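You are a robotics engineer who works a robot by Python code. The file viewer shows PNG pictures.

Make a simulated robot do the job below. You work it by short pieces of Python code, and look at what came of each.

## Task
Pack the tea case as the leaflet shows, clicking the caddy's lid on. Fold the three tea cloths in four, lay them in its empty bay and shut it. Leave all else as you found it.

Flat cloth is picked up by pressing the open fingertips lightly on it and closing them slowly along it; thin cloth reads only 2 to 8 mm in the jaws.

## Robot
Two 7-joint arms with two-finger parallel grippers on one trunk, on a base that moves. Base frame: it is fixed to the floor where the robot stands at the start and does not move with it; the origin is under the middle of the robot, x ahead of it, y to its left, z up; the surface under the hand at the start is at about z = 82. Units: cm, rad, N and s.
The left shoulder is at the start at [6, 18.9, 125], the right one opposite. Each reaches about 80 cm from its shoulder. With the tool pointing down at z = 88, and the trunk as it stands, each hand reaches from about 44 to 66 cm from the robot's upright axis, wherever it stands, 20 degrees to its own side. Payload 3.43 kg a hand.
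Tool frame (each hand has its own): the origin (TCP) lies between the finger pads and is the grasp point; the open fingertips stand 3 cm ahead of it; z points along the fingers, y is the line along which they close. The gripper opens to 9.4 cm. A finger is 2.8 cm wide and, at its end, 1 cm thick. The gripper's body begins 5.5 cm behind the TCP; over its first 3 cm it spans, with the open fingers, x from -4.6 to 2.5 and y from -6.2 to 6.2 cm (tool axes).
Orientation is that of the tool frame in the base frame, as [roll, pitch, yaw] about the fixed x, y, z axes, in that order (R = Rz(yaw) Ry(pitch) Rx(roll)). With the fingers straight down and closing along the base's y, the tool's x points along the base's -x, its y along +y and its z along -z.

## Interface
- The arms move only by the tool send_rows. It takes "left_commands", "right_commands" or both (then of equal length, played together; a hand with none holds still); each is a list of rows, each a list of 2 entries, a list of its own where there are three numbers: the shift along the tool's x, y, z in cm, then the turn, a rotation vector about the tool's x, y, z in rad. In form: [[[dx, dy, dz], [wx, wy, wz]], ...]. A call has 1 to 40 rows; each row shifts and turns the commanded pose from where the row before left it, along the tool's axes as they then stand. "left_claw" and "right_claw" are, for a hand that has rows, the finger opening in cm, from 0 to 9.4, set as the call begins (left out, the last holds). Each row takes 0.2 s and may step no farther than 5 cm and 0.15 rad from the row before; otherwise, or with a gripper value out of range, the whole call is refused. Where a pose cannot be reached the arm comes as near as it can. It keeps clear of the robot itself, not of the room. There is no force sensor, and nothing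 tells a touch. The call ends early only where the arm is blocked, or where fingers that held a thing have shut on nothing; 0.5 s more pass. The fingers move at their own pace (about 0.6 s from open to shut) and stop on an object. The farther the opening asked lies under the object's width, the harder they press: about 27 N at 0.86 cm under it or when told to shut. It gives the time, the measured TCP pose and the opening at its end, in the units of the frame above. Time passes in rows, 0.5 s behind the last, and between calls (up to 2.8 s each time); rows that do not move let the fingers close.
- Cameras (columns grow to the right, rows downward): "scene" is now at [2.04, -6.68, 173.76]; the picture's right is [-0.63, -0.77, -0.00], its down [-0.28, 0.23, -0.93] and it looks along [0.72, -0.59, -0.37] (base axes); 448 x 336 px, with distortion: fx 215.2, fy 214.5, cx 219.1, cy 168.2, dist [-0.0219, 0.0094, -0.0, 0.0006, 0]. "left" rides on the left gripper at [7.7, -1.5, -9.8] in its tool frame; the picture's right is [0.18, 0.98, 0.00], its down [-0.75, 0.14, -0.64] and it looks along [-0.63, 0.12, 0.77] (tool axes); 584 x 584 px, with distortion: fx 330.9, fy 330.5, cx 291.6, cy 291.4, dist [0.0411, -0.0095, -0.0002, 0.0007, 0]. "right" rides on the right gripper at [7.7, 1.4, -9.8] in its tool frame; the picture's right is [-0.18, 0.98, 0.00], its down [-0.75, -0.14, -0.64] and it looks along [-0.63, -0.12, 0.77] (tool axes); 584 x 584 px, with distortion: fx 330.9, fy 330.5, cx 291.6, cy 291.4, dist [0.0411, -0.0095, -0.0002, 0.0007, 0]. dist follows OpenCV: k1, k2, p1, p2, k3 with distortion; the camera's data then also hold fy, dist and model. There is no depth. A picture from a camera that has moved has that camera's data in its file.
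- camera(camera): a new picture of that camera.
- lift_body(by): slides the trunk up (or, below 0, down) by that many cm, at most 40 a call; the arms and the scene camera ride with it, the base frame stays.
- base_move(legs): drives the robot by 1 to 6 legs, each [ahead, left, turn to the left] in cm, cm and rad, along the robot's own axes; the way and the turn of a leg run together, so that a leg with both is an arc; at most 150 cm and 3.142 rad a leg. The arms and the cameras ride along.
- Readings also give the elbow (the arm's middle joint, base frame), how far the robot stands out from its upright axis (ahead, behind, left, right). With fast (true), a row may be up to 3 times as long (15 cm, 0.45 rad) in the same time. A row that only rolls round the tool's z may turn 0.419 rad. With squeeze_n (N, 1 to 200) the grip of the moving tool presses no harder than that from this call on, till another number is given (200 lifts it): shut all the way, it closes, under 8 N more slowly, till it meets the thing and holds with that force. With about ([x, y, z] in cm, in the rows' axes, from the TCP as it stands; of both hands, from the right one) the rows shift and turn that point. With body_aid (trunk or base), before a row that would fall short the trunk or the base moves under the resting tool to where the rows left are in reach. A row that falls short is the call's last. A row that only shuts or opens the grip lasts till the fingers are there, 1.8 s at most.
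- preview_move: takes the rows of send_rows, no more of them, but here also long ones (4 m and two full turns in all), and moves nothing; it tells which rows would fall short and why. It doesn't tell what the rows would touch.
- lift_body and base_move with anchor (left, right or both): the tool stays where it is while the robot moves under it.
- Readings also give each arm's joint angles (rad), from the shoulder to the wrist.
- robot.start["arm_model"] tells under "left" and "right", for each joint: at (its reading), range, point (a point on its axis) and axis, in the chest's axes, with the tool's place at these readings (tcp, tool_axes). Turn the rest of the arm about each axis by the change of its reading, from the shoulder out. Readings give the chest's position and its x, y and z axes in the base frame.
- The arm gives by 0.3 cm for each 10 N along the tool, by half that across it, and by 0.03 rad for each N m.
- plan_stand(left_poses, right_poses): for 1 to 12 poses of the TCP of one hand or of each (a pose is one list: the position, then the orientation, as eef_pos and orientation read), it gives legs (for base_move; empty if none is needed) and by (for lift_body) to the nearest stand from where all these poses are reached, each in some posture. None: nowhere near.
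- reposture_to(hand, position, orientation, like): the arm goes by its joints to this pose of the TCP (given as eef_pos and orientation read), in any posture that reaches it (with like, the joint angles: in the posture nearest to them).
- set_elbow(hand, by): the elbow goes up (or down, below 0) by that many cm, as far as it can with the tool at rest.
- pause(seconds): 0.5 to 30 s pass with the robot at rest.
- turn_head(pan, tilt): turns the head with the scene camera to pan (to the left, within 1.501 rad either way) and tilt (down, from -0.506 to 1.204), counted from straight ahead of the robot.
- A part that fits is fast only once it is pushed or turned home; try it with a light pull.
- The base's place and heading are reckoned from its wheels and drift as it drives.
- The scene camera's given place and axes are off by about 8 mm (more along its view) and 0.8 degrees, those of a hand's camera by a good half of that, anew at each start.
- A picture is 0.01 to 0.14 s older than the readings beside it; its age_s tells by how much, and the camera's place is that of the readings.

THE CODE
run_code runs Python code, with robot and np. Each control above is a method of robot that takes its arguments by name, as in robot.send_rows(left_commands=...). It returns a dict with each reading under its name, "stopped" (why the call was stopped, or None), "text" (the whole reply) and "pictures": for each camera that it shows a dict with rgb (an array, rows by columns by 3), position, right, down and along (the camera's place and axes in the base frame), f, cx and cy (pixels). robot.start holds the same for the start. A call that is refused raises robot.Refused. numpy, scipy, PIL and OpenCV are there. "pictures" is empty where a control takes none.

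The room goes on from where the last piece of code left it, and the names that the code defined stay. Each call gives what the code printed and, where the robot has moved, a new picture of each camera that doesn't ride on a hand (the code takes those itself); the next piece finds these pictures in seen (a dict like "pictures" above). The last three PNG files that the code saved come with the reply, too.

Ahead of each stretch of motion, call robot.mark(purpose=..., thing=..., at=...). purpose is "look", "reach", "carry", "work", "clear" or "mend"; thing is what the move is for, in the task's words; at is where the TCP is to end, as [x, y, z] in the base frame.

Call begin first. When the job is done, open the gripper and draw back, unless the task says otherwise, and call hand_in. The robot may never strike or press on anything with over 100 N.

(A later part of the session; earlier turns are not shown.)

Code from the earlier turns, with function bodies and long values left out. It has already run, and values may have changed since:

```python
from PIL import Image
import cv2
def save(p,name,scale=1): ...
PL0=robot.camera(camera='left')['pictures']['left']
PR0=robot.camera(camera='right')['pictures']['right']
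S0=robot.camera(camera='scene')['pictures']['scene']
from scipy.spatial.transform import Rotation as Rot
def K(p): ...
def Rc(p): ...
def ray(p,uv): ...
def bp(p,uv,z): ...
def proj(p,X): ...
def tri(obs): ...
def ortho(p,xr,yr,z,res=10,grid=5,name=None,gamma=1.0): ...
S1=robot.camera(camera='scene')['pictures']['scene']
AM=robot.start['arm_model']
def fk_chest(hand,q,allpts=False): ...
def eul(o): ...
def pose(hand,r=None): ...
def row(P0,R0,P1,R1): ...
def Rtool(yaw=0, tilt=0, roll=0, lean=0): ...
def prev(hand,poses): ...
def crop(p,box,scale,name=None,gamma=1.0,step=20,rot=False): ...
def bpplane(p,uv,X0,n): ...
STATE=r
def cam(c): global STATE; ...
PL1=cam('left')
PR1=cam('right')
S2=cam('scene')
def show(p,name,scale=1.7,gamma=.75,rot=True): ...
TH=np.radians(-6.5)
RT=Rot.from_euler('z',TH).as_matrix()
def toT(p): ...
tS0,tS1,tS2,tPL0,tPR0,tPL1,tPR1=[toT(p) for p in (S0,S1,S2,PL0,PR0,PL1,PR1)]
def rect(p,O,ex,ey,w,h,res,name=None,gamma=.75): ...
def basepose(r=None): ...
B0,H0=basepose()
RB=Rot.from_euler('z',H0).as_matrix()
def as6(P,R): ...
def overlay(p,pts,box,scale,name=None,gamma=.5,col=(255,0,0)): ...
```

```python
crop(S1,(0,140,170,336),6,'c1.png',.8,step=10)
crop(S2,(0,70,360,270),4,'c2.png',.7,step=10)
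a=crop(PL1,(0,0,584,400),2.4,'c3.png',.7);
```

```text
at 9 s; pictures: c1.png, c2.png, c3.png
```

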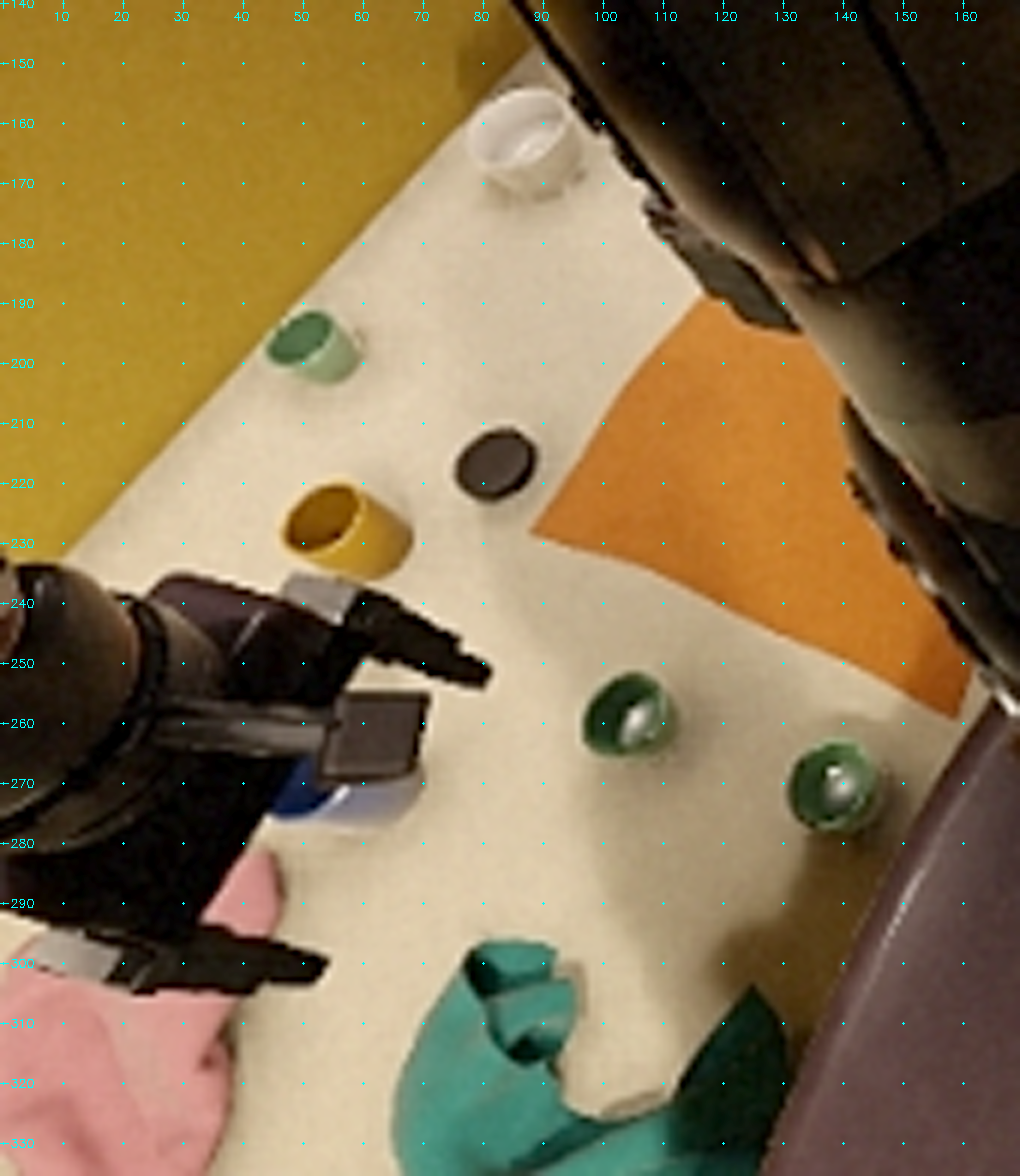

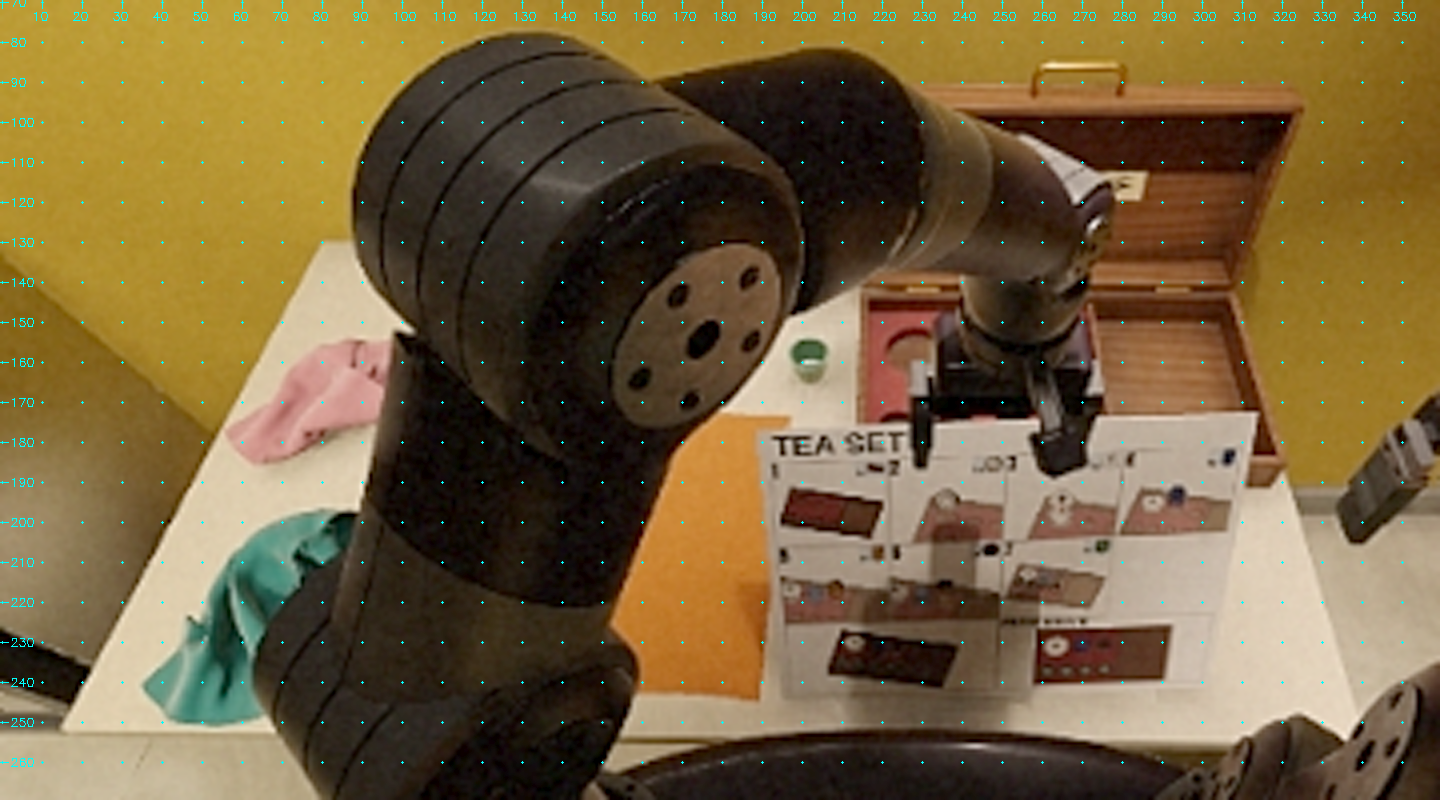

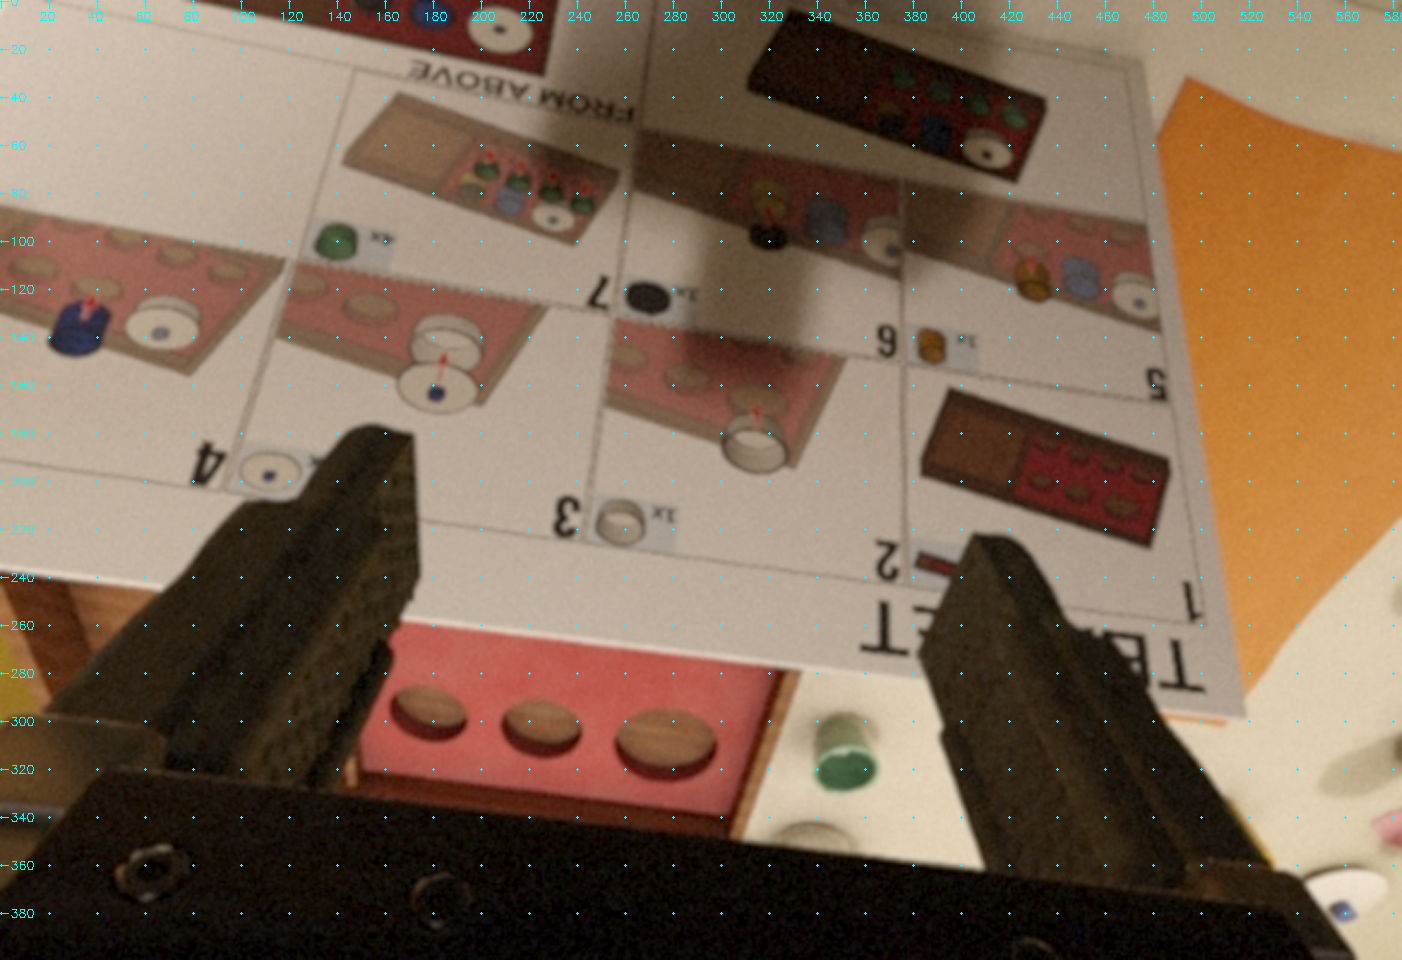

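```python
from scipy.optimize import least_squares
for p,c in ((PL0,'left'),(PR0,'right'),(S0,'scene'),(S1,'scene')): p['cam']=c
VIEWS={'L0':(toT(PL0),0),'R0':(toT(PR0),0),'S0':(toT(S0),0),'S1':(toT(S1),0),'L1':(toT(PL1),1),'R1':(toT(PR1),1),'S2':(toT(S2),1)}
OBS={ # name: (z offset above table or None, {view:uv})
'oNR':(.15,{'R0':(180.7,60.8),'L1':(494.5,32),'S2':(189,244.2)}),
'oNL':(.15,{'R0':(391,47.7),'S0':(274.7,248.2),'S1':(158.3,259)}),
'oFR':(.15,{'R0':(225.7,276),'S0':(330.6,181.6),'S2':(196.7,173.3)}),
'oFL':(.15,{'R0':(362,271),'S0':(274.5,176),'S1':(88,228),'L1':(510.5,301)}),
'tealA':(None,{'L0':(325.3,50),'R0':(520.3,75),'S0':(232,233.3),'S1':(125,303.5)}),
'tealB':(None,{'L0':(502.3,78),'S0':(182.2,236),'S2':(35,241)}),
'tabNL':(0,{'L0':(575.5,51),'S0':(164.7,245.5),'S2':(15,252)}),
'tabNR':(0,{'R1':(190.8,68.5)}),
'pinkL':(None,{'S0':(185,172),'S2':(56,177.5)}),
'cupA':(None,{'R0':(218.6,314.2),'S0':(336.2,164.9),'S2':(201.6,157.5),'L1':(352,319.2),'R1':(561.5,291)}),
'cupB':(None,{'S0':(285.8,136),'S1':(49.4,196)}),
'cupC':(None,{'L0':(210,159),'S0':(258.6,200.3),'S1':(104.1,258.5)}),
'cupD':(None,{'R0':(445.5,85),'S0':(260.3,233.4),'S1':(138.2,270.6)}),
'bowl':(None,{'S0':(328.6,142.6),'S1':(86.4,160.6),'R0':(237,359)}),
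'caddy':(None,{'L0':(163.5,310),'R0':(385.5,324.3),'S1':(53.4,225.8)}),
'clid':(None,{'R0':(344.5,294.5),'S0':(281.3,166.3),'S1':(81.7,216.7)}),
'knob':(None,{'S0':(232,143.2),'L1':(559.3,379.3),'L0':(257.5,342.5)}),
'lfTL':(None,{'L1':(518,298.7),'S2':(188.7,177.3)}),
'lfTR':(None,{'R1':(341.3,309.3),'S2':(314,172.2)}),
'lfBL':(.2,{'R0':(160.5,62),'L1':(475.5,25)}),
'p1a':(None,{'L1':(395,161.3),'R0':(63,198)}),
'p1b':(None,{'L1':(486.6,191.3),'R0':(133.5,204)}),
'p1c':(None,{'L1':(479,227.7),'R0':(119,236)}),
'p8a':(None,{'L1':(435.3,41),'R0':(121,86.3)}),
'p8b':(None,{'L1':(423,75),'R0':(103.5,120.3)}),
'p3knob':(None,{'L1':(181.2,163.6),'R1':(486.3,214.5)}),
'p4blue':(None,{'L1':(32.5,136.5),'R1':(384.5,231.5)}),
'pAbove':(None,{'L1':(226.5,31),'R1':(460.5,104.5),'S2':(258.5,226.7)}),
'hole3':(None,{'L1':(178.3,296.4),'R1':(391.3,311)}),
'caseBR':(None,{'R1':(283,358.5),'S2':(308,141.8)}),
'caseFRt':(None,{'R1':(258.5,265),'S2':(320.5,185)}),
}
FING={'left':[((1,-1),(171.5,180.5)),((-1,-1),(174.5,240)),((1,1),(406,222)),((-1,1),(382.5,272))],
      'right':[((1,-1),(167,230)),((-1,-1),(190.5,278)),((1,1),(398.5,190.5)),((-1,1),(396,250))]}
TOOLCAM={}
for h,p in (('left',PL1),('right',PR1)):
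    P,R=pose(h);q={k:p[k] for k in('f','fy','cx','cy','dist')}
    q['position']=R.T@(p['position']-P);q['right'],q['down'],q['along']=Rc(p)@R;TOOLCAM[h]=q
def corr(p,m,b=None):
    q=dict(p);Rm=Rc(p).T
    pos=np.array(p['position'])+Rm@m[:3];Rm=Rm@Rot.from_rotvec(m[3:]).as_matrix()
    if b is not None:
        Rz=Rot.from_euler('z',b[2]).as_matrix();c=np.array([50,-50,0.])
        pos=Rz@(pos-c)+c+np.array([b[0],b[1],0]);Rm=Rz@Rm
    q['position']=pos;q['right'],q['down'],q['along']=Rm.T;return q
def BA(VIEWS,OBS,ref=1,verbose=True,jit=(.15,.003)):
    names=list(OBS);sts=sorted({s for _,s in VIEWS.values()});vn=list(VIEWS)
    X0=[]
    for n in names:
        z,o=OBS[n]
        X0.append(tri([(VIEWS[v][0],uv) for v,uv in o.items()])[0] if z is None else bp(VIEWS[list(o)[0]][0],list(o.values())[0],82+z))
    def unpack(x):
        m={c:x[6*i:6*i+6] for i,c in enumerate(['left','right','scene'])};zt,w,g=x[18:21];k=21
        b={s:x[k+3*i:k+3*i+3] for i,s in enumerate(sts)};k+=3*len(sts)
        j={v:x[k+6*i:k+6*i+6] for i,v in enumerate(vn)};k+=6*len(vn)
        return m,zt,w,g,b,j,x[k:].reshape(-1,3)
    def res(x,det=False):
        m,zt,w,g,b,j,X=unpack(x);out=[];D={}
        cv={v:corr(p,m[p['cam']]+j[v],b[s]) for v,(p,s) in VIEWS.items()}
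        for i,n in enumerate(names):
            z,o=OBS[n]
            for v,uv in o.items():
                e=proj(cv[v],X[i])[0]-np.array(uv);out+=list(e/(.5 if v[0]=='S' else .8));D[(n,v)]=e
            if z is not None: out.append((X[i][2]-zt-z)/.1)
        for h in FING:
            q=corr(TOOLCAM[h],m[h])
            for (sx,sy),uv in FING[h]:
                e=proj(q,[sx*w,sy*g,3])[0]-np.array(uv);out+=list(e/1.2);D[('f',h,sx,sy)]=e
        out+=[(w-1.4)/.15,(g-4.7)/.2,(zt-82)/.5]
        for c in m: out+=list(m[c]/(np.array([.3]*3+[.005]*3) if c!='scene' else np.array([.6,.6,1]+[.01]*3)))
        for s in sts: out+=list(b[s]/(np.array([.01,.01,1e-4]) if s==ref else np.array([1.5,1.5,.02])))
        for v in vn: out+=list(j[v]/np.array([jit[0]]*3+[jit[1]]*3))
        return (D,cv) if det else np.array(out)
    x0=np.r_[np.zeros(18),82,1.4,4.7,np.zeros(3*len(sts)+6*len(vn)),np.ravel(X0)]
    sol=least_squares(res,x0,loss='soft_l1',f_scale=1.5,x_scale='jac')
    m,zt,w,g,b,j,X=unpack(sol.x);D,cv=res(sol.x,True)
    if verbose:
        print('cost',sol.cost,'zt,w,g',zt,w,g)
        for c in m: print(c,m[c][:3].round(2),np.degrees(m[c][3:]).round(2))
        for s in b: print('station',s,b[s][:2].round(2),np.degrees(b[s][2]).round(2))
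        print('large',{k:e.round(1).tolist() for k,e in D.items() if np.linalg.norm(e)>1.6})
    return m,zt,b,dict(zip(names,X)),cv
MOUNT,ZT,BST,PTS,CV=BA(VIEWS,OBS)
for n,X in PTS.items(): print(n,X.round(2))
```

```text
cost 20.574050225320093 zt,w,g 82.2153057129585 1.3815778209613199 4.9102674064690275
left [0.15 0.28 0.21] [-0.34  0.19 -0.24]
right [0.2  0.08 0.09] [ 0.2   0.25 -0.16]
scene [-0.48  0.23 -0.66] [-0.55 -0.56  0.7 ]
station 0 [ 0.59 -0.94] -0.69
station 1 [-0.  0.] 0.0
large {('f', 'right', -1, -1): [0.3, 1.8]}
oNR [ 26.08 -43.89  82.34]
oNL [ 26.82 -17.67  82.37]
oFR [ 59.86 -45.34  82.37]
oFL [ 60.66 -19.23  82.37]
tealA [31.18 -0.89 82.23]
tealB [28.13 19.14 82.53]
tabNL [23.97 25.27 82.2 ]
tabNR [  21.45 -102.3    82.22]
pinkL [59.13 23.81 82.28]
cupA [ 66.51 -47.64  86.13]
cupB [ 82.59 -25.22  87.17]
cupC [ 44.55 -10.98  86.62]
cupD [ 30.72 -11.55  86.11]
bowl [ 80.3  -46.59  86.45]
caddy [ 70.36 -14.95  87.82]
clid [ 65.65 -22.49  83.47]
knob [78.03  2.1  84.35]
lfTL [ 40.75 -46.31 108.93]
lfTR [ 41.62 -88.   109.02]
lfBL [ 25.91 -46.29  82.46]
p1a [ 35.59 -55.32  99.22]
p1b [ 36.26 -47.4  100.6 ]
p1c [ 38.11 -48.48 103.78]
p8a [ 27.75 -50.91  85.71]
p8b [ 30.3  -52.41  90.1 ]
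p3knob [ 37.67 -72.06 102.14]
p4blue [ 37.73 -82.19 102.  ]
pAbove [ 30.3  -70.84  89.33]
hole3 [ 66.83 -77.63  85.3 ]
caseBR [  74.75 -101.32   87.2 ]
caseFRt [  49.17 -100.24   87.55]
at 9 s; pictures: none, as the robot has not moved
```

```python
def ik_all(hand,P,R,base,chz,n=25):
    # base=(u,v,heading) in T; scan over the redundancy, returns list of (q, pts in T)
    Rb=Rot.from_euler('z',base[2]).as_matrix();C=np.array([base[0],base[1],chz])
    Pc=Rb.T@(np.array(P)-C);Rc_=Rb.T@R
    sh=np.array(AM[hand]['point'][1]);W=Pc-20.5*Rc_[:,2];d=W-sh
    az=np.arctan2(d[1],d[0]);rr=np.hypot(d[0],d[1]);zz=d[2]
    lim=np.array(AM[hand]['range']);sg=1 if hand=='left' else -1
    L1,L2,L3=15.87,np.hypot(3.46,15.88),np.hypot(3.49,27.04);o2=np.arctan2(3.46,15.88);o3=-np.arctan2(3.49,27.04)
    out=[]
    for q2 in np.linspace(lim[1,0],lim[1,1],120):
        a=np.array([rr-L1*np.sin(q2),zz-L1*np.cos(q2)]);D=np.linalg.norm(a)
        c=(D*D-L2*L2-L3*L3)/(2*L2*L3)
        if abs(c)>1: continue
        for e in (np.arccos(c),-np.arccos(c)):
            a2=np.arctan2(a[0],a[1])-np.arctan2(L3*np.sin(e),L2+L3*np.cos(e))
            q3=(a2-o2-q2+np.pi)%(2*np.pi)-np.pi;q4=e+o2-o3
            Rf=Rot.from_euler('z',az).as_matrix()@Rot.from_euler('y',q2+q3+q4).as_matrix()
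            M=Rf.T@Rc_
            import warnings
            with warnings.catch_warnings():
                warnings.simplefilter('ignore');a5,a6,a7=Rot.from_matrix(M).as_euler('ZYZ')
            w=lambda x:(x+np.pi)%(2*np.pi)-np.pi
            for q5,q6,q7 in ((a5,a6,a7),(w(a5+np.pi),-a6,w(a7+np.pi))):
                q=np.array([sg*az,q2,q3,q4,q5,q6,q7])
                if np.all(q>=lim[:,0]) and np.all(q<=lim[:,1]): out.append(q)
    return out
def armpts(hand,q,base,chz):
    Rb=Rot.from_euler('z',base[2]).as_matrix();C=np.array([base[0],base[1],chz])
    P,T,pts,_=fk_chest(hand,q,True)
    return np.vstack([pts,P])@Rb.T+C
LF=np.array([[40.75+(41.62-40.75)*t,-46.3+(-88+46.3)*t,109] for t in np.linspace(0,1,40)])
def lfclear(pts):
    S=np.vstack([np.linspace(pts[i],pts[i+1],12) for i in range(1,len(pts)-1)])
    return np.min(np.linalg.norm(S[:,None]-LF[None],axis=2))
def az_from(hand,P,base):
    sh=np.array(base[:2])+Rot.from_euler('z',base[2]).as_matrix()[:2,:2]@np.array(AM[hand]['point'][1][:2])
    d=np.array(P[:2])-sh;return np.arctan2(d[1],d[0]),np.linalg.norm(d)
T_={'bowl':(80.3,-46.6,87.5),'knob':(78,2.1,86),'pitch':(58.5,-2.3,88),'caddy':(70.4,-15,88),'clid':(65.6,-22.5,85.5),'cupB':(82.6,-25.2,87.5),'cupA':(66.5,-47.6,87.5),'cupC':(44.5,-11,87.5),'cupD':(30.7,-11.5,87.5),
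 'h1':(67.2,-60.6,88),'h2':(67,-69.7,88.5),'h3':(66.8,-77.6,88.5),'c1':(55,-58,88),'c4':(55,-79,88)}
for base,chz in (((16,-52,np.radians(-25)),124.9),((17,-50,np.radians(-30)),122.9)):
  print(base,chz)
  for n,P in T_.items():
    az,d=az_from('left',P,base);s=''
    for tilt in (0,10,20,30):
        qs=[q for q in ik_all('left',P,Rtool(az,np.radians(tilt)),base,chz) if abs(q[4])<1.5]
        if qs:
            cl=[lfclear(armpts('left',q,base,chz)) for q in qs];s+=' t%d:n%d cl %.1f-%.1f'%(tilt,len(qs),min(cl),max(cl))
    print(n,round(np.degrees(az)),round(d,1),s)
q=ik_all('left',T_['h1'],Rtool(-.5,0),(16,-52,np.radians(-25)),124.9)[0];print(q,armpts('left',q,(16,-52,np.radians(-25)),124.9).round(1))
```

```text
(16, -52, np.float64(-0.4363323129985824)) 124.9
bowl -10 51.8  t0:n17 cl 16.8-20.6 t10:n23 cl 17.7-21.4 t20:n29 cl 17.9-21.5 t30:n31 cl 18.0-21.5
knob 39 62.6  t20:n26 cl 18.7-20.8 t30:n17 cl 20.5-21.5
pitch 50 45.5  t0:n27 cl 21.5-21.5 t10:n31 cl 21.5-21.5 t20:n35 cl 21.5-21.5 t30:n38 cl 21.5-21.5
caddy 29 46.7  t0:n27 cl 21.1-21.5 t10:n30 cl 21.3-21.5 t20:n34 cl 21.3-21.5 t30:n36 cl 21.3-21.5
clid 22 39.1  t0:n33 cl 20.9-21.5 t10:n38 cl 21.0-21.5 t20:n41 cl 20.9-21.5 t30:n43 cl 20.6-21.5
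cupB 13 54.6  t0:n14 cl 18.1-20.6 t10:n21 cl 19.2-21.5 t20:n24 cl 19.6-21.5 t30:n27 cl 19.8-21.5
cupA -16 38.5  t0:n35 cl 19.0-21.5 t10:n39 cl 19.2-21.5 t20:n43 cl 17.0-19.1 t30:n45 cl 14.7-16.4
cupC 60 30.3  t0:n45 cl 21.5-21.5 t10:n47 cl 21.5-21.5 t20:n50 cl 21.5-21.5 t30:n50 cl 21.5-21.5
cupD 87 25.8  t0:n49 cl 21.5-21.5 t10:n49 cl 21.5-21.5 t20:n49 cl 21.5-21.5 t30:n49 cl 21.5-21.5
h1 -32 44.4  t0:n28 cl 17.2-21.5 t10:n33 cl 16.8-21.5 t20:n37 cl 16.8-20.0 t30:n40 cl 14.9-17.6
h2 -41 49.6  t0:n22 cl 15.9-20.9 t10:n26 cl 16.2-21.1 t20:n30 cl 15.6-19.7 t30:n32 cl 15.4-17.6
h3 -47 55.0  t0:n13 cl 13.7-16.5 t10:n19 cl 13.9-19.7 t20:n25 cl 13.5-19.0 t30:n28 cl 13.1-17.3
c1 -39 32.9  t0:n42 cl 13.0-14.0 t10:n45 cl 10.8-11.3 t20:n48 cl 8.3-8.8 t30:n50 cl 6.0-7.0
c4 -58 48.9  t0:n24 cl 10.8-12.8 t10:n28 cl 9.7-11.3 t20:n32 cl 8.2-9.7 t30:n35 cl 6.8-8.1
(17, -50, np.float64(-0.5235987755982988)) 122.9
bowl -12 49.7  t0:n21 cl 16.5-19.2 t10:n26 cl 17.1-19.3 t20:n32 cl 17.3-19.3 t30:n33 cl 17.3-19.3
knob 40 60.3  t10:n9 cl 18.4-19.1 t20:n18 cl 19.1-19.3 t30:n21 cl 19.2-19.3
pitch 52 43.5  t0:n31 cl 19.3-19.3 t10:n34 cl 19.3-19.3 t20:n39 cl 19.3-19.3 t30:n41 cl 19.3-19.3
caddy 29 44.3  t0:n29 cl 19.3-19.3 t10:n35 cl 19.3-19.3 t20:n37 cl 19.3-19.3 t30:n40 cl 19.3-19.3
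clid 22 36.7  t0:n38 cl 19.2-19.3 t10:n41 cl 19.2-19.3 t20:n44 cl 19.2-19.3 t30:n47 cl 19.1-19.3
cupB 13 52.2  t0:n18 cl 18.0-19.3 t10:n23 cl 18.5-19.3 t20:n28 cl 18.6-19.3 t30:n30 cl 18.7-19.3
cupA -18 36.6  t0:n39 cl 17.7-19.3 t10:n43 cl 17.7-19.3 t20:n46 cl 17.5-19.2 t30:n48 cl 15.1-16.5
cupC 63 28.6  t0:n47 cl 19.3-19.3 t10:n50 cl 19.3-19.3 t20:n49 cl 19.3-19.3 t30:n48 cl 19.3-19.3
cupD 92 25.0  t0:n50 cl 19.3-19.3 t10:n49 cl 19.3-19.3 t20:n48 cl 19.3-19.3 t30:n48 cl 19.3-19.3
h1 -34 43.0  t0:n31 cl 16.6-19.3 t10:n35 cl 16.9-19.3 t20:n40 cl 16.9-19.3 t30:n42 cl 15.6-17.9
h2 -43 48.5  t0:n24 cl 15.3-19.2 t10:n28 cl 15.6-19.3 t20:n34 cl 15.0-19.3 t30:n36 cl 15.4-18.0
h3 -49 54.1  t0:n15 cl 13.3-17.2 t10:n21 cl 13.8-18.7 t20:n27 cl 13.6-18.9 t30:n30 cl 13.2-17.7
c1 -43 31.8  t0:n44 cl 13.1-14.0 t10:n48 cl 11.0-11.5 t20:n50 cl 8.6-9.1 t30:n50 cl 6.5-7.4
c4 -61 48.5  t0:n24 cl 11.5-12.9 t10:n30 cl 10.0-11.5 t20:n33 cl 8.7-10.0 t30:n35 cl 7.5-8.6
[-1.16346308e-01  7.76890924e-01  1.15682939e+00  5.30085671e-01
  3.46944695e-18  6.77786665e-01 -5.26786207e-02] [[ 29.4 -37.3 114.9]
 [ 29.4 -37.3 124.9]
 [ 38.9 -43.1 136.3]
 [ 50.5 -50.3 127.4]
 [ 57.4 -54.5 122.8]
 [ 67.2 -60.6 108.5]
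 [ 67.2 -60.6 101.5]
 [ 67.2 -60.6  88. ]]
at 9 s; pictures: none, as the robot has not moved
```

```python
ODO=np.zeros(3)  # told-T -> map correction (dx,dy,dth) about CEN
CEN=np.array([50,-50,0.])
def w2b(P,R=None):
    Rz=Rot.from_euler('z',ODO[2]).as_matrix()
    Pt=Rz.T@(np.array(P,float)-CEN-np.array([ODO[0],ODO[1],0]))+CEN
    return RT@Pt if R is None else (RT@Pt,RT@Rz.T@R)
def b2w(P,R=None):
    Rz=Rot.from_euler('z',ODO[2]).as_matrix()
    Pw=Rz@(RT.T@np.array(P,float)-CEN)+CEN+np.array([ODO[0],ODO[1],0])
    return Pw if R is None else (Pw,Rz@RT.T@R)
def wpose(hand): return b2w(*pose(hand))
def wbase():
    B,H=basepose();Pw=b2w(B);return np.array([Pw[0],Pw[1],H-TH+ODO[2]])
CMD={}
def drive(u,v,hdeg,anchor=None):
    global STATE
    b=wbase();th=np.radians(hdeg)-b[2]
    d=Rot.from_euler('z',-b[2]).as_matrix()[:2,:2]@np.array([u-b[0],v-b[1]])
    if abs(th)>1e-4:
        V=np.array([[np.sin(th)/th,-(1-np.cos(th))/th],[(1-np.cos(th))/th,np.sin(th)/th]]);d=np.linalg.solve(V,d)
    t0=STATE['time'];kw={'anchor':anchor} if anchor else {}
    STATE=robot.base_move(legs=[[float(d[0]),float(d[1]),float(th)]],**kw);CMD.clear()
    b=wbase();print('drive',d.round(1),round(th,3),'stopped',STATE['stopped'],'took',round(STATE['time']-t0,1),'base',b[:2].round(2),np.degrees(b[2]).round(2))
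def mark(purpose,thing,at): robot.mark(purpose=purpose,thing=thing,at=[round(float(x),1) for x in w2b(at)])
def shot(c,name=None,st=None):
    p=cam(c);t=toT(p)
    if name: VIEWS[name]=(t,STN if st is None else st)
    q=corr(t,MOUNT[c],ODO);q['raw']=t
    if c!='scene': q['tcp']=wpose(c);q['grip']=STATE[c+'_grip_width']
    return q
def traj(start,wps,v=20.,w=.65,smooth=.5,times=None):
    # wps: (P,R) or (P,R,v); returns fine samples at 0.02 s
    dt=.02;Ps=[np.array(start[0],float)];Qs=[Rot.from_matrix(start[1]).as_quat()]
    P0,R0=np.array(start[0],float),start[1];Ts=[]
    for i,wp in enumerate(wps):
        P1=np.array(wp[0],float);R1=wp[1] if wp[1] is not None else R0;vv=wp[2] if len(wp)>2 else v
        rv=Rot.from_matrix(R0.T@R1).as_rotvec()
        T=max(np.linalg.norm(P1-P0)/vv,np.linalg.norm(rv)/w,dt) if times is None else times[i]
        Ts.append(T);n=max(1,int(round(T/dt)))
        for k in range(1,n+1):
            Ps.append(P0+(P1-P0)*k/n);q=(Rot.from_matrix(R0)*Rot.from_rotvec(rv*k/n)).as_quat()
            Qs.append(q if q@Qs[-1]>0 else -q)
        P0,R0=P1,R1
    X=np.c_[np.array(Ps),np.array(Qs)];m=max(1,int(smooth/dt))
    X=np.vstack([np.repeat(X[:1],m-1,0),X,np.repeat(X[-1:],m-1,0)])
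    X=np.array([np.convolve(X[:,i],np.ones(m)/m,'valid') for i in range(7)]).T
    n=int(np.ceil((len(X)-1)/10));idx=np.linspace(0,len(X)-1,n+1)
    Y=np.array([np.interp(idx,np.arange(len(X)),X[:,i]) for i in range(7)]).T
    return [(y[:3],Rot.from_quat(y[3:]).as_matrix()) for y in Y],Ts
def cmdpose(hand): return b2w(*CMD[hand]) if hand in CMD else wpose(hand)
def rep(hand):
    P,R=wpose(hand);s='%s at %s'%(hand,P.round(2))
    if hand in CMD:
        Pc,Rc_=cmdpose(hand);s+=' err %s rot %s'%((P-Pc).round(2),np.degrees(Rot.from_matrix(R@Rc_.T).as_rotvec()).round(1))
    print(s,'grip',STATE[hand+'_grip_width'],'q',np.round(STATE[hand+'_joint angles'],2),'elb',b2w(STATE[hand+'_elbow']).round(0),'chest z',STATE['chest position'][2],'t',STATE['time'])
def go(left=None,right=None,lc=None,rc=None,v=20.,w=.65,smooth=.5,dry=False,check=True,hold=0,pre=0,**kw):
    global STATE
    W={h:x for h,x in (('left',left),('right',right)) if x is not None};TR={}
    times=None
    if len(W)==2 and len(left)==len(right):
        times=np.max([traj(cmdpose(h),W[h],v,w,smooth)[1] for h in W],axis=0)
    for h in W: TR[h]=traj(cmdpose(h),W[h],v,w,smooth,times)[0]
    n=max(len(t) for t in TR.values())
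    for h in TR: TR[h]=[TR[h][0]]*pre+TR[h]+[TR[h][-1]]*(n-len(TR[h])+hold)
    rows={h:[row(*TR[h][i],*TR[h][i+1]) for i in range(len(TR[h])-1)] for h in TR}
    n=len(next(iter(rows.values())))
    if check or dry:
        k=int(np.ceil(n/40))
        pr={h+'_commands':[row(*TR[h][i],*TR[h][min(i+k,n)]) for i in range(0,n,k)] for h in TR}
        t=robot.preview_move(**pr)['text']
        if 'would fall short' in t or dry:
            print('PREVIEW',n,'rows:',t[:700]);return False
    for i in range(0,n,40):
        a={h+'_commands':rows[h][i:i+40] for h in rows}
        if lc is not None and 'left' in rows: a['left_claw']=lc
        if rc is not None and 'right' in rows: a['right_claw']=rc
        STATE=robot.send_rows(**a,**kw)
        for h in TR: CMD[h]=w2b(*TR[h][min(i+40,n)])
        if STATE['stopped'] or 'short' in STATE['text']:
            print('STOP',STATE['stopped'],STATE['text'][:600])
            for h in TR: rep(h)
            CMD.clear();return False
    for h in TR: rep(h)
    return True
def grip(lc=None,rc=None,n=1,**kw):
    global STATE
    a={}
    for h,c in (('left',lc),('right',rc)):
        if c is not None: a[h+'_commands']=[[[0,0,0],[0,0,0]]]*n;a[h+'_claw']=c
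    STATE=robot.send_rows(**a,**kw)
    if STATE['stopped']: print('STOP',STATE['stopped'])
    for h,c in (('left',lc),('right',rc)):
        if c is not None: rep(h)
def RD(yaw=0,tilt=0,roll=0,lean=0): return Rtool(*np.radians([yaw,tilt,roll,lean]))
mark('reach','the white bowl (step 2)',[44,-72,117.4])
drive(16,-52,-25);STN=2
rep('left');rep('right')
L2=shot('left','L2');S3=shot('scene','S3');R2=shot('right','R2')
show(L2,'l.png',2);save(S3,'s.png',2.5)
```

```text
drive [13.9  8.8] -0.427 stopped None took 2.1 base [ 16.55 -51.54] -25.47
left at [ 44.45 -72.65 117.36] grip 9.39 q [-0.74  0.33  0.11  1.83 -0.    0.87  0.74] elb [ 36. -51. 153.] chest z 124.89 t 11.2
right at [ 25.39 -92.48 123.79] grip 9.39 q [ 0.62 -0.12 -0.01  2.31  0.    0.96 -0.62] elb [ 14. -71. 157.] chest z 124.89 t 11.2
at 11 s; pictures: scene, l.png, s.png
```

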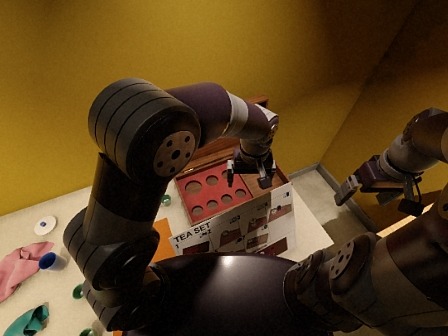

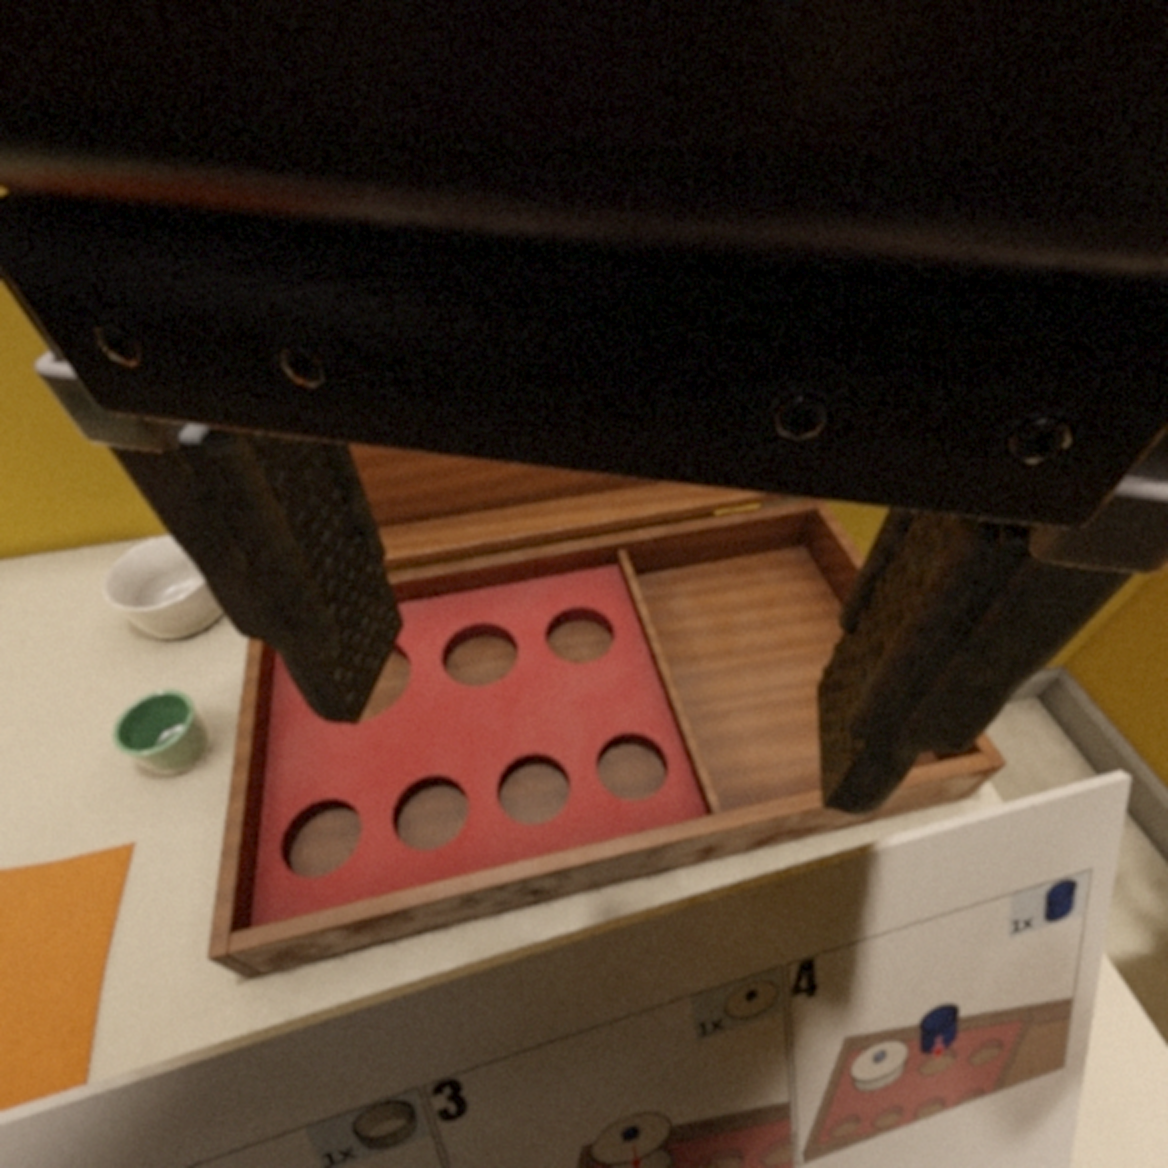

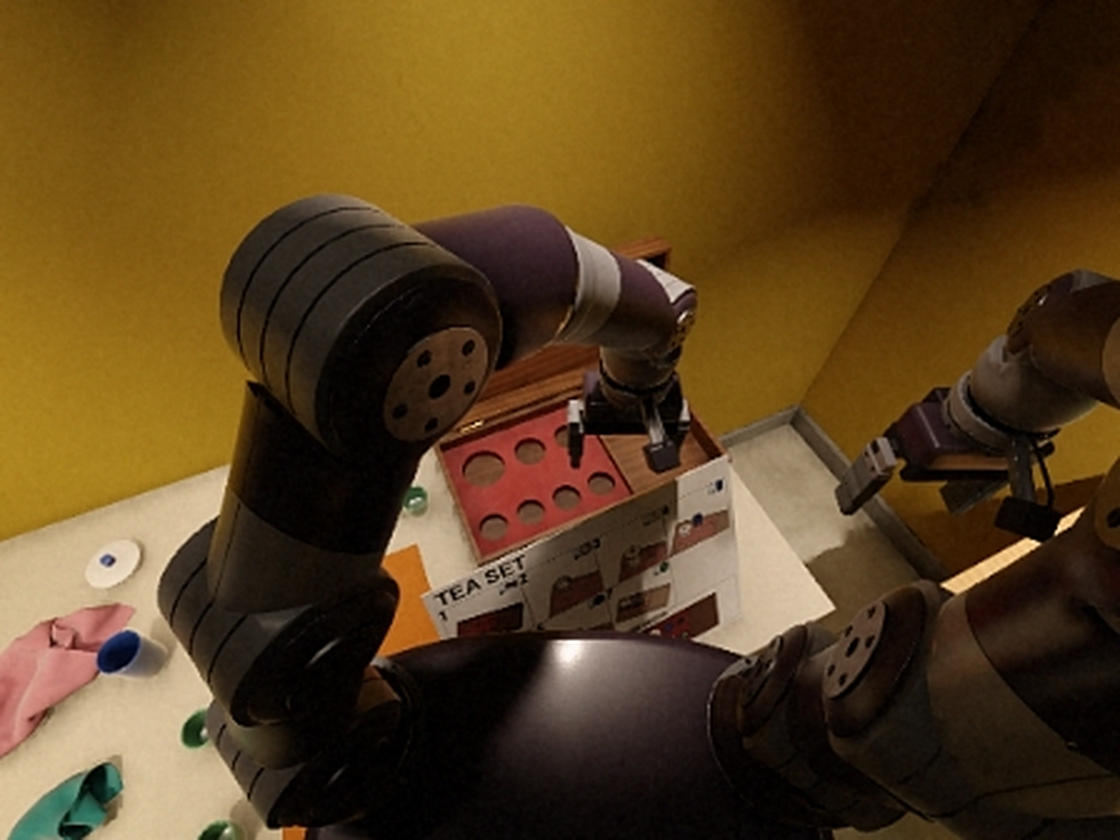

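```python
ortho(L2,(45,90),(-105,-38),85.0,res=20,gamma=.75,name='c1.png')
crop(L2,(0,40,584,360),2.4,'c2.png',.7);
```

```text
at 11 s; pictures: c1.png, c2.png
```

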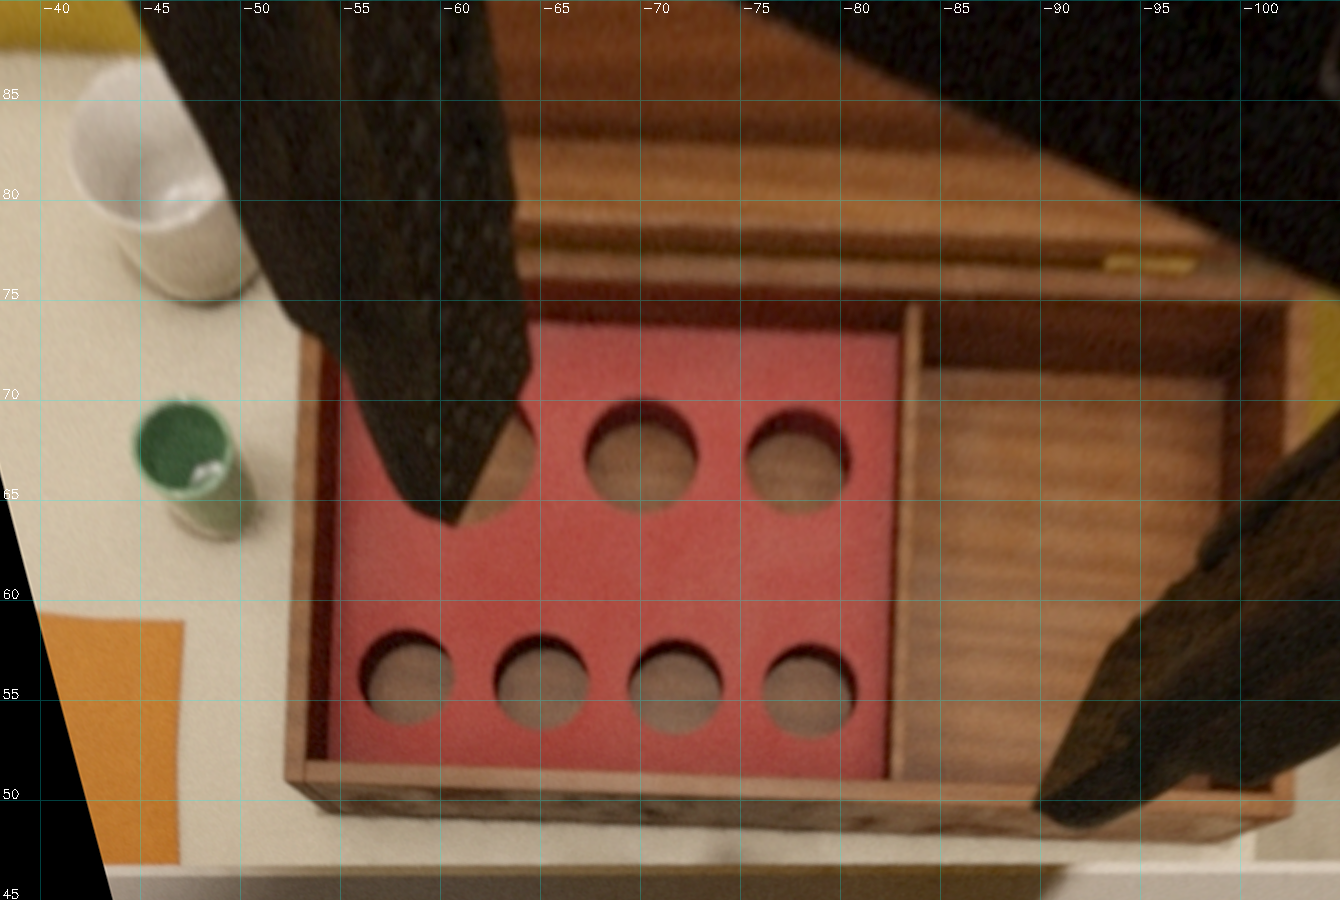

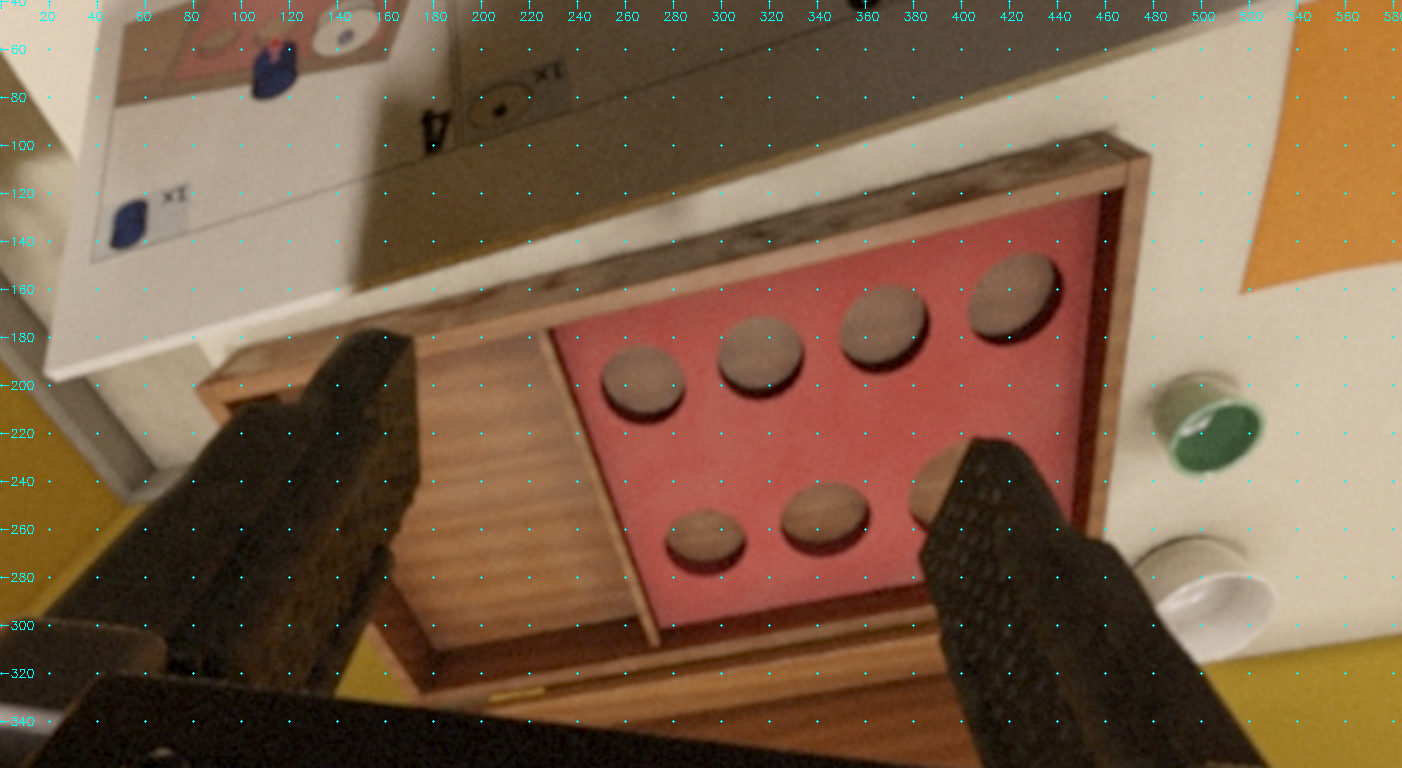

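```python
mark('reach','the white bowl (step 2)',[80.3,-46.6,96])
go(left=[([58,-56,115],RD(-55)),([74,-45.5,105],RD(-88)),([80.3,-46.2,96],RD(-90))],lc=9.4)
L3=shot('left','L3');S4=shot('scene','S4')
crop(L3,(0,0,584,400),2.4,'c2.png',.8);save(S4,'s.png',2.5)
```

```text
left at [ 80.13 -46.04  96.01] err [-0.17  0.16  0.01] rot [-0.2  0.   0.1] grip 9.39 q [ 0.28  1.07  0.15  1.19  0.    0.72 -1.4 ] elb [ 60. -43. 135.] chest z 124.92 t 15.5
at 16 s; pictures: scene, c2.png, s.png
```

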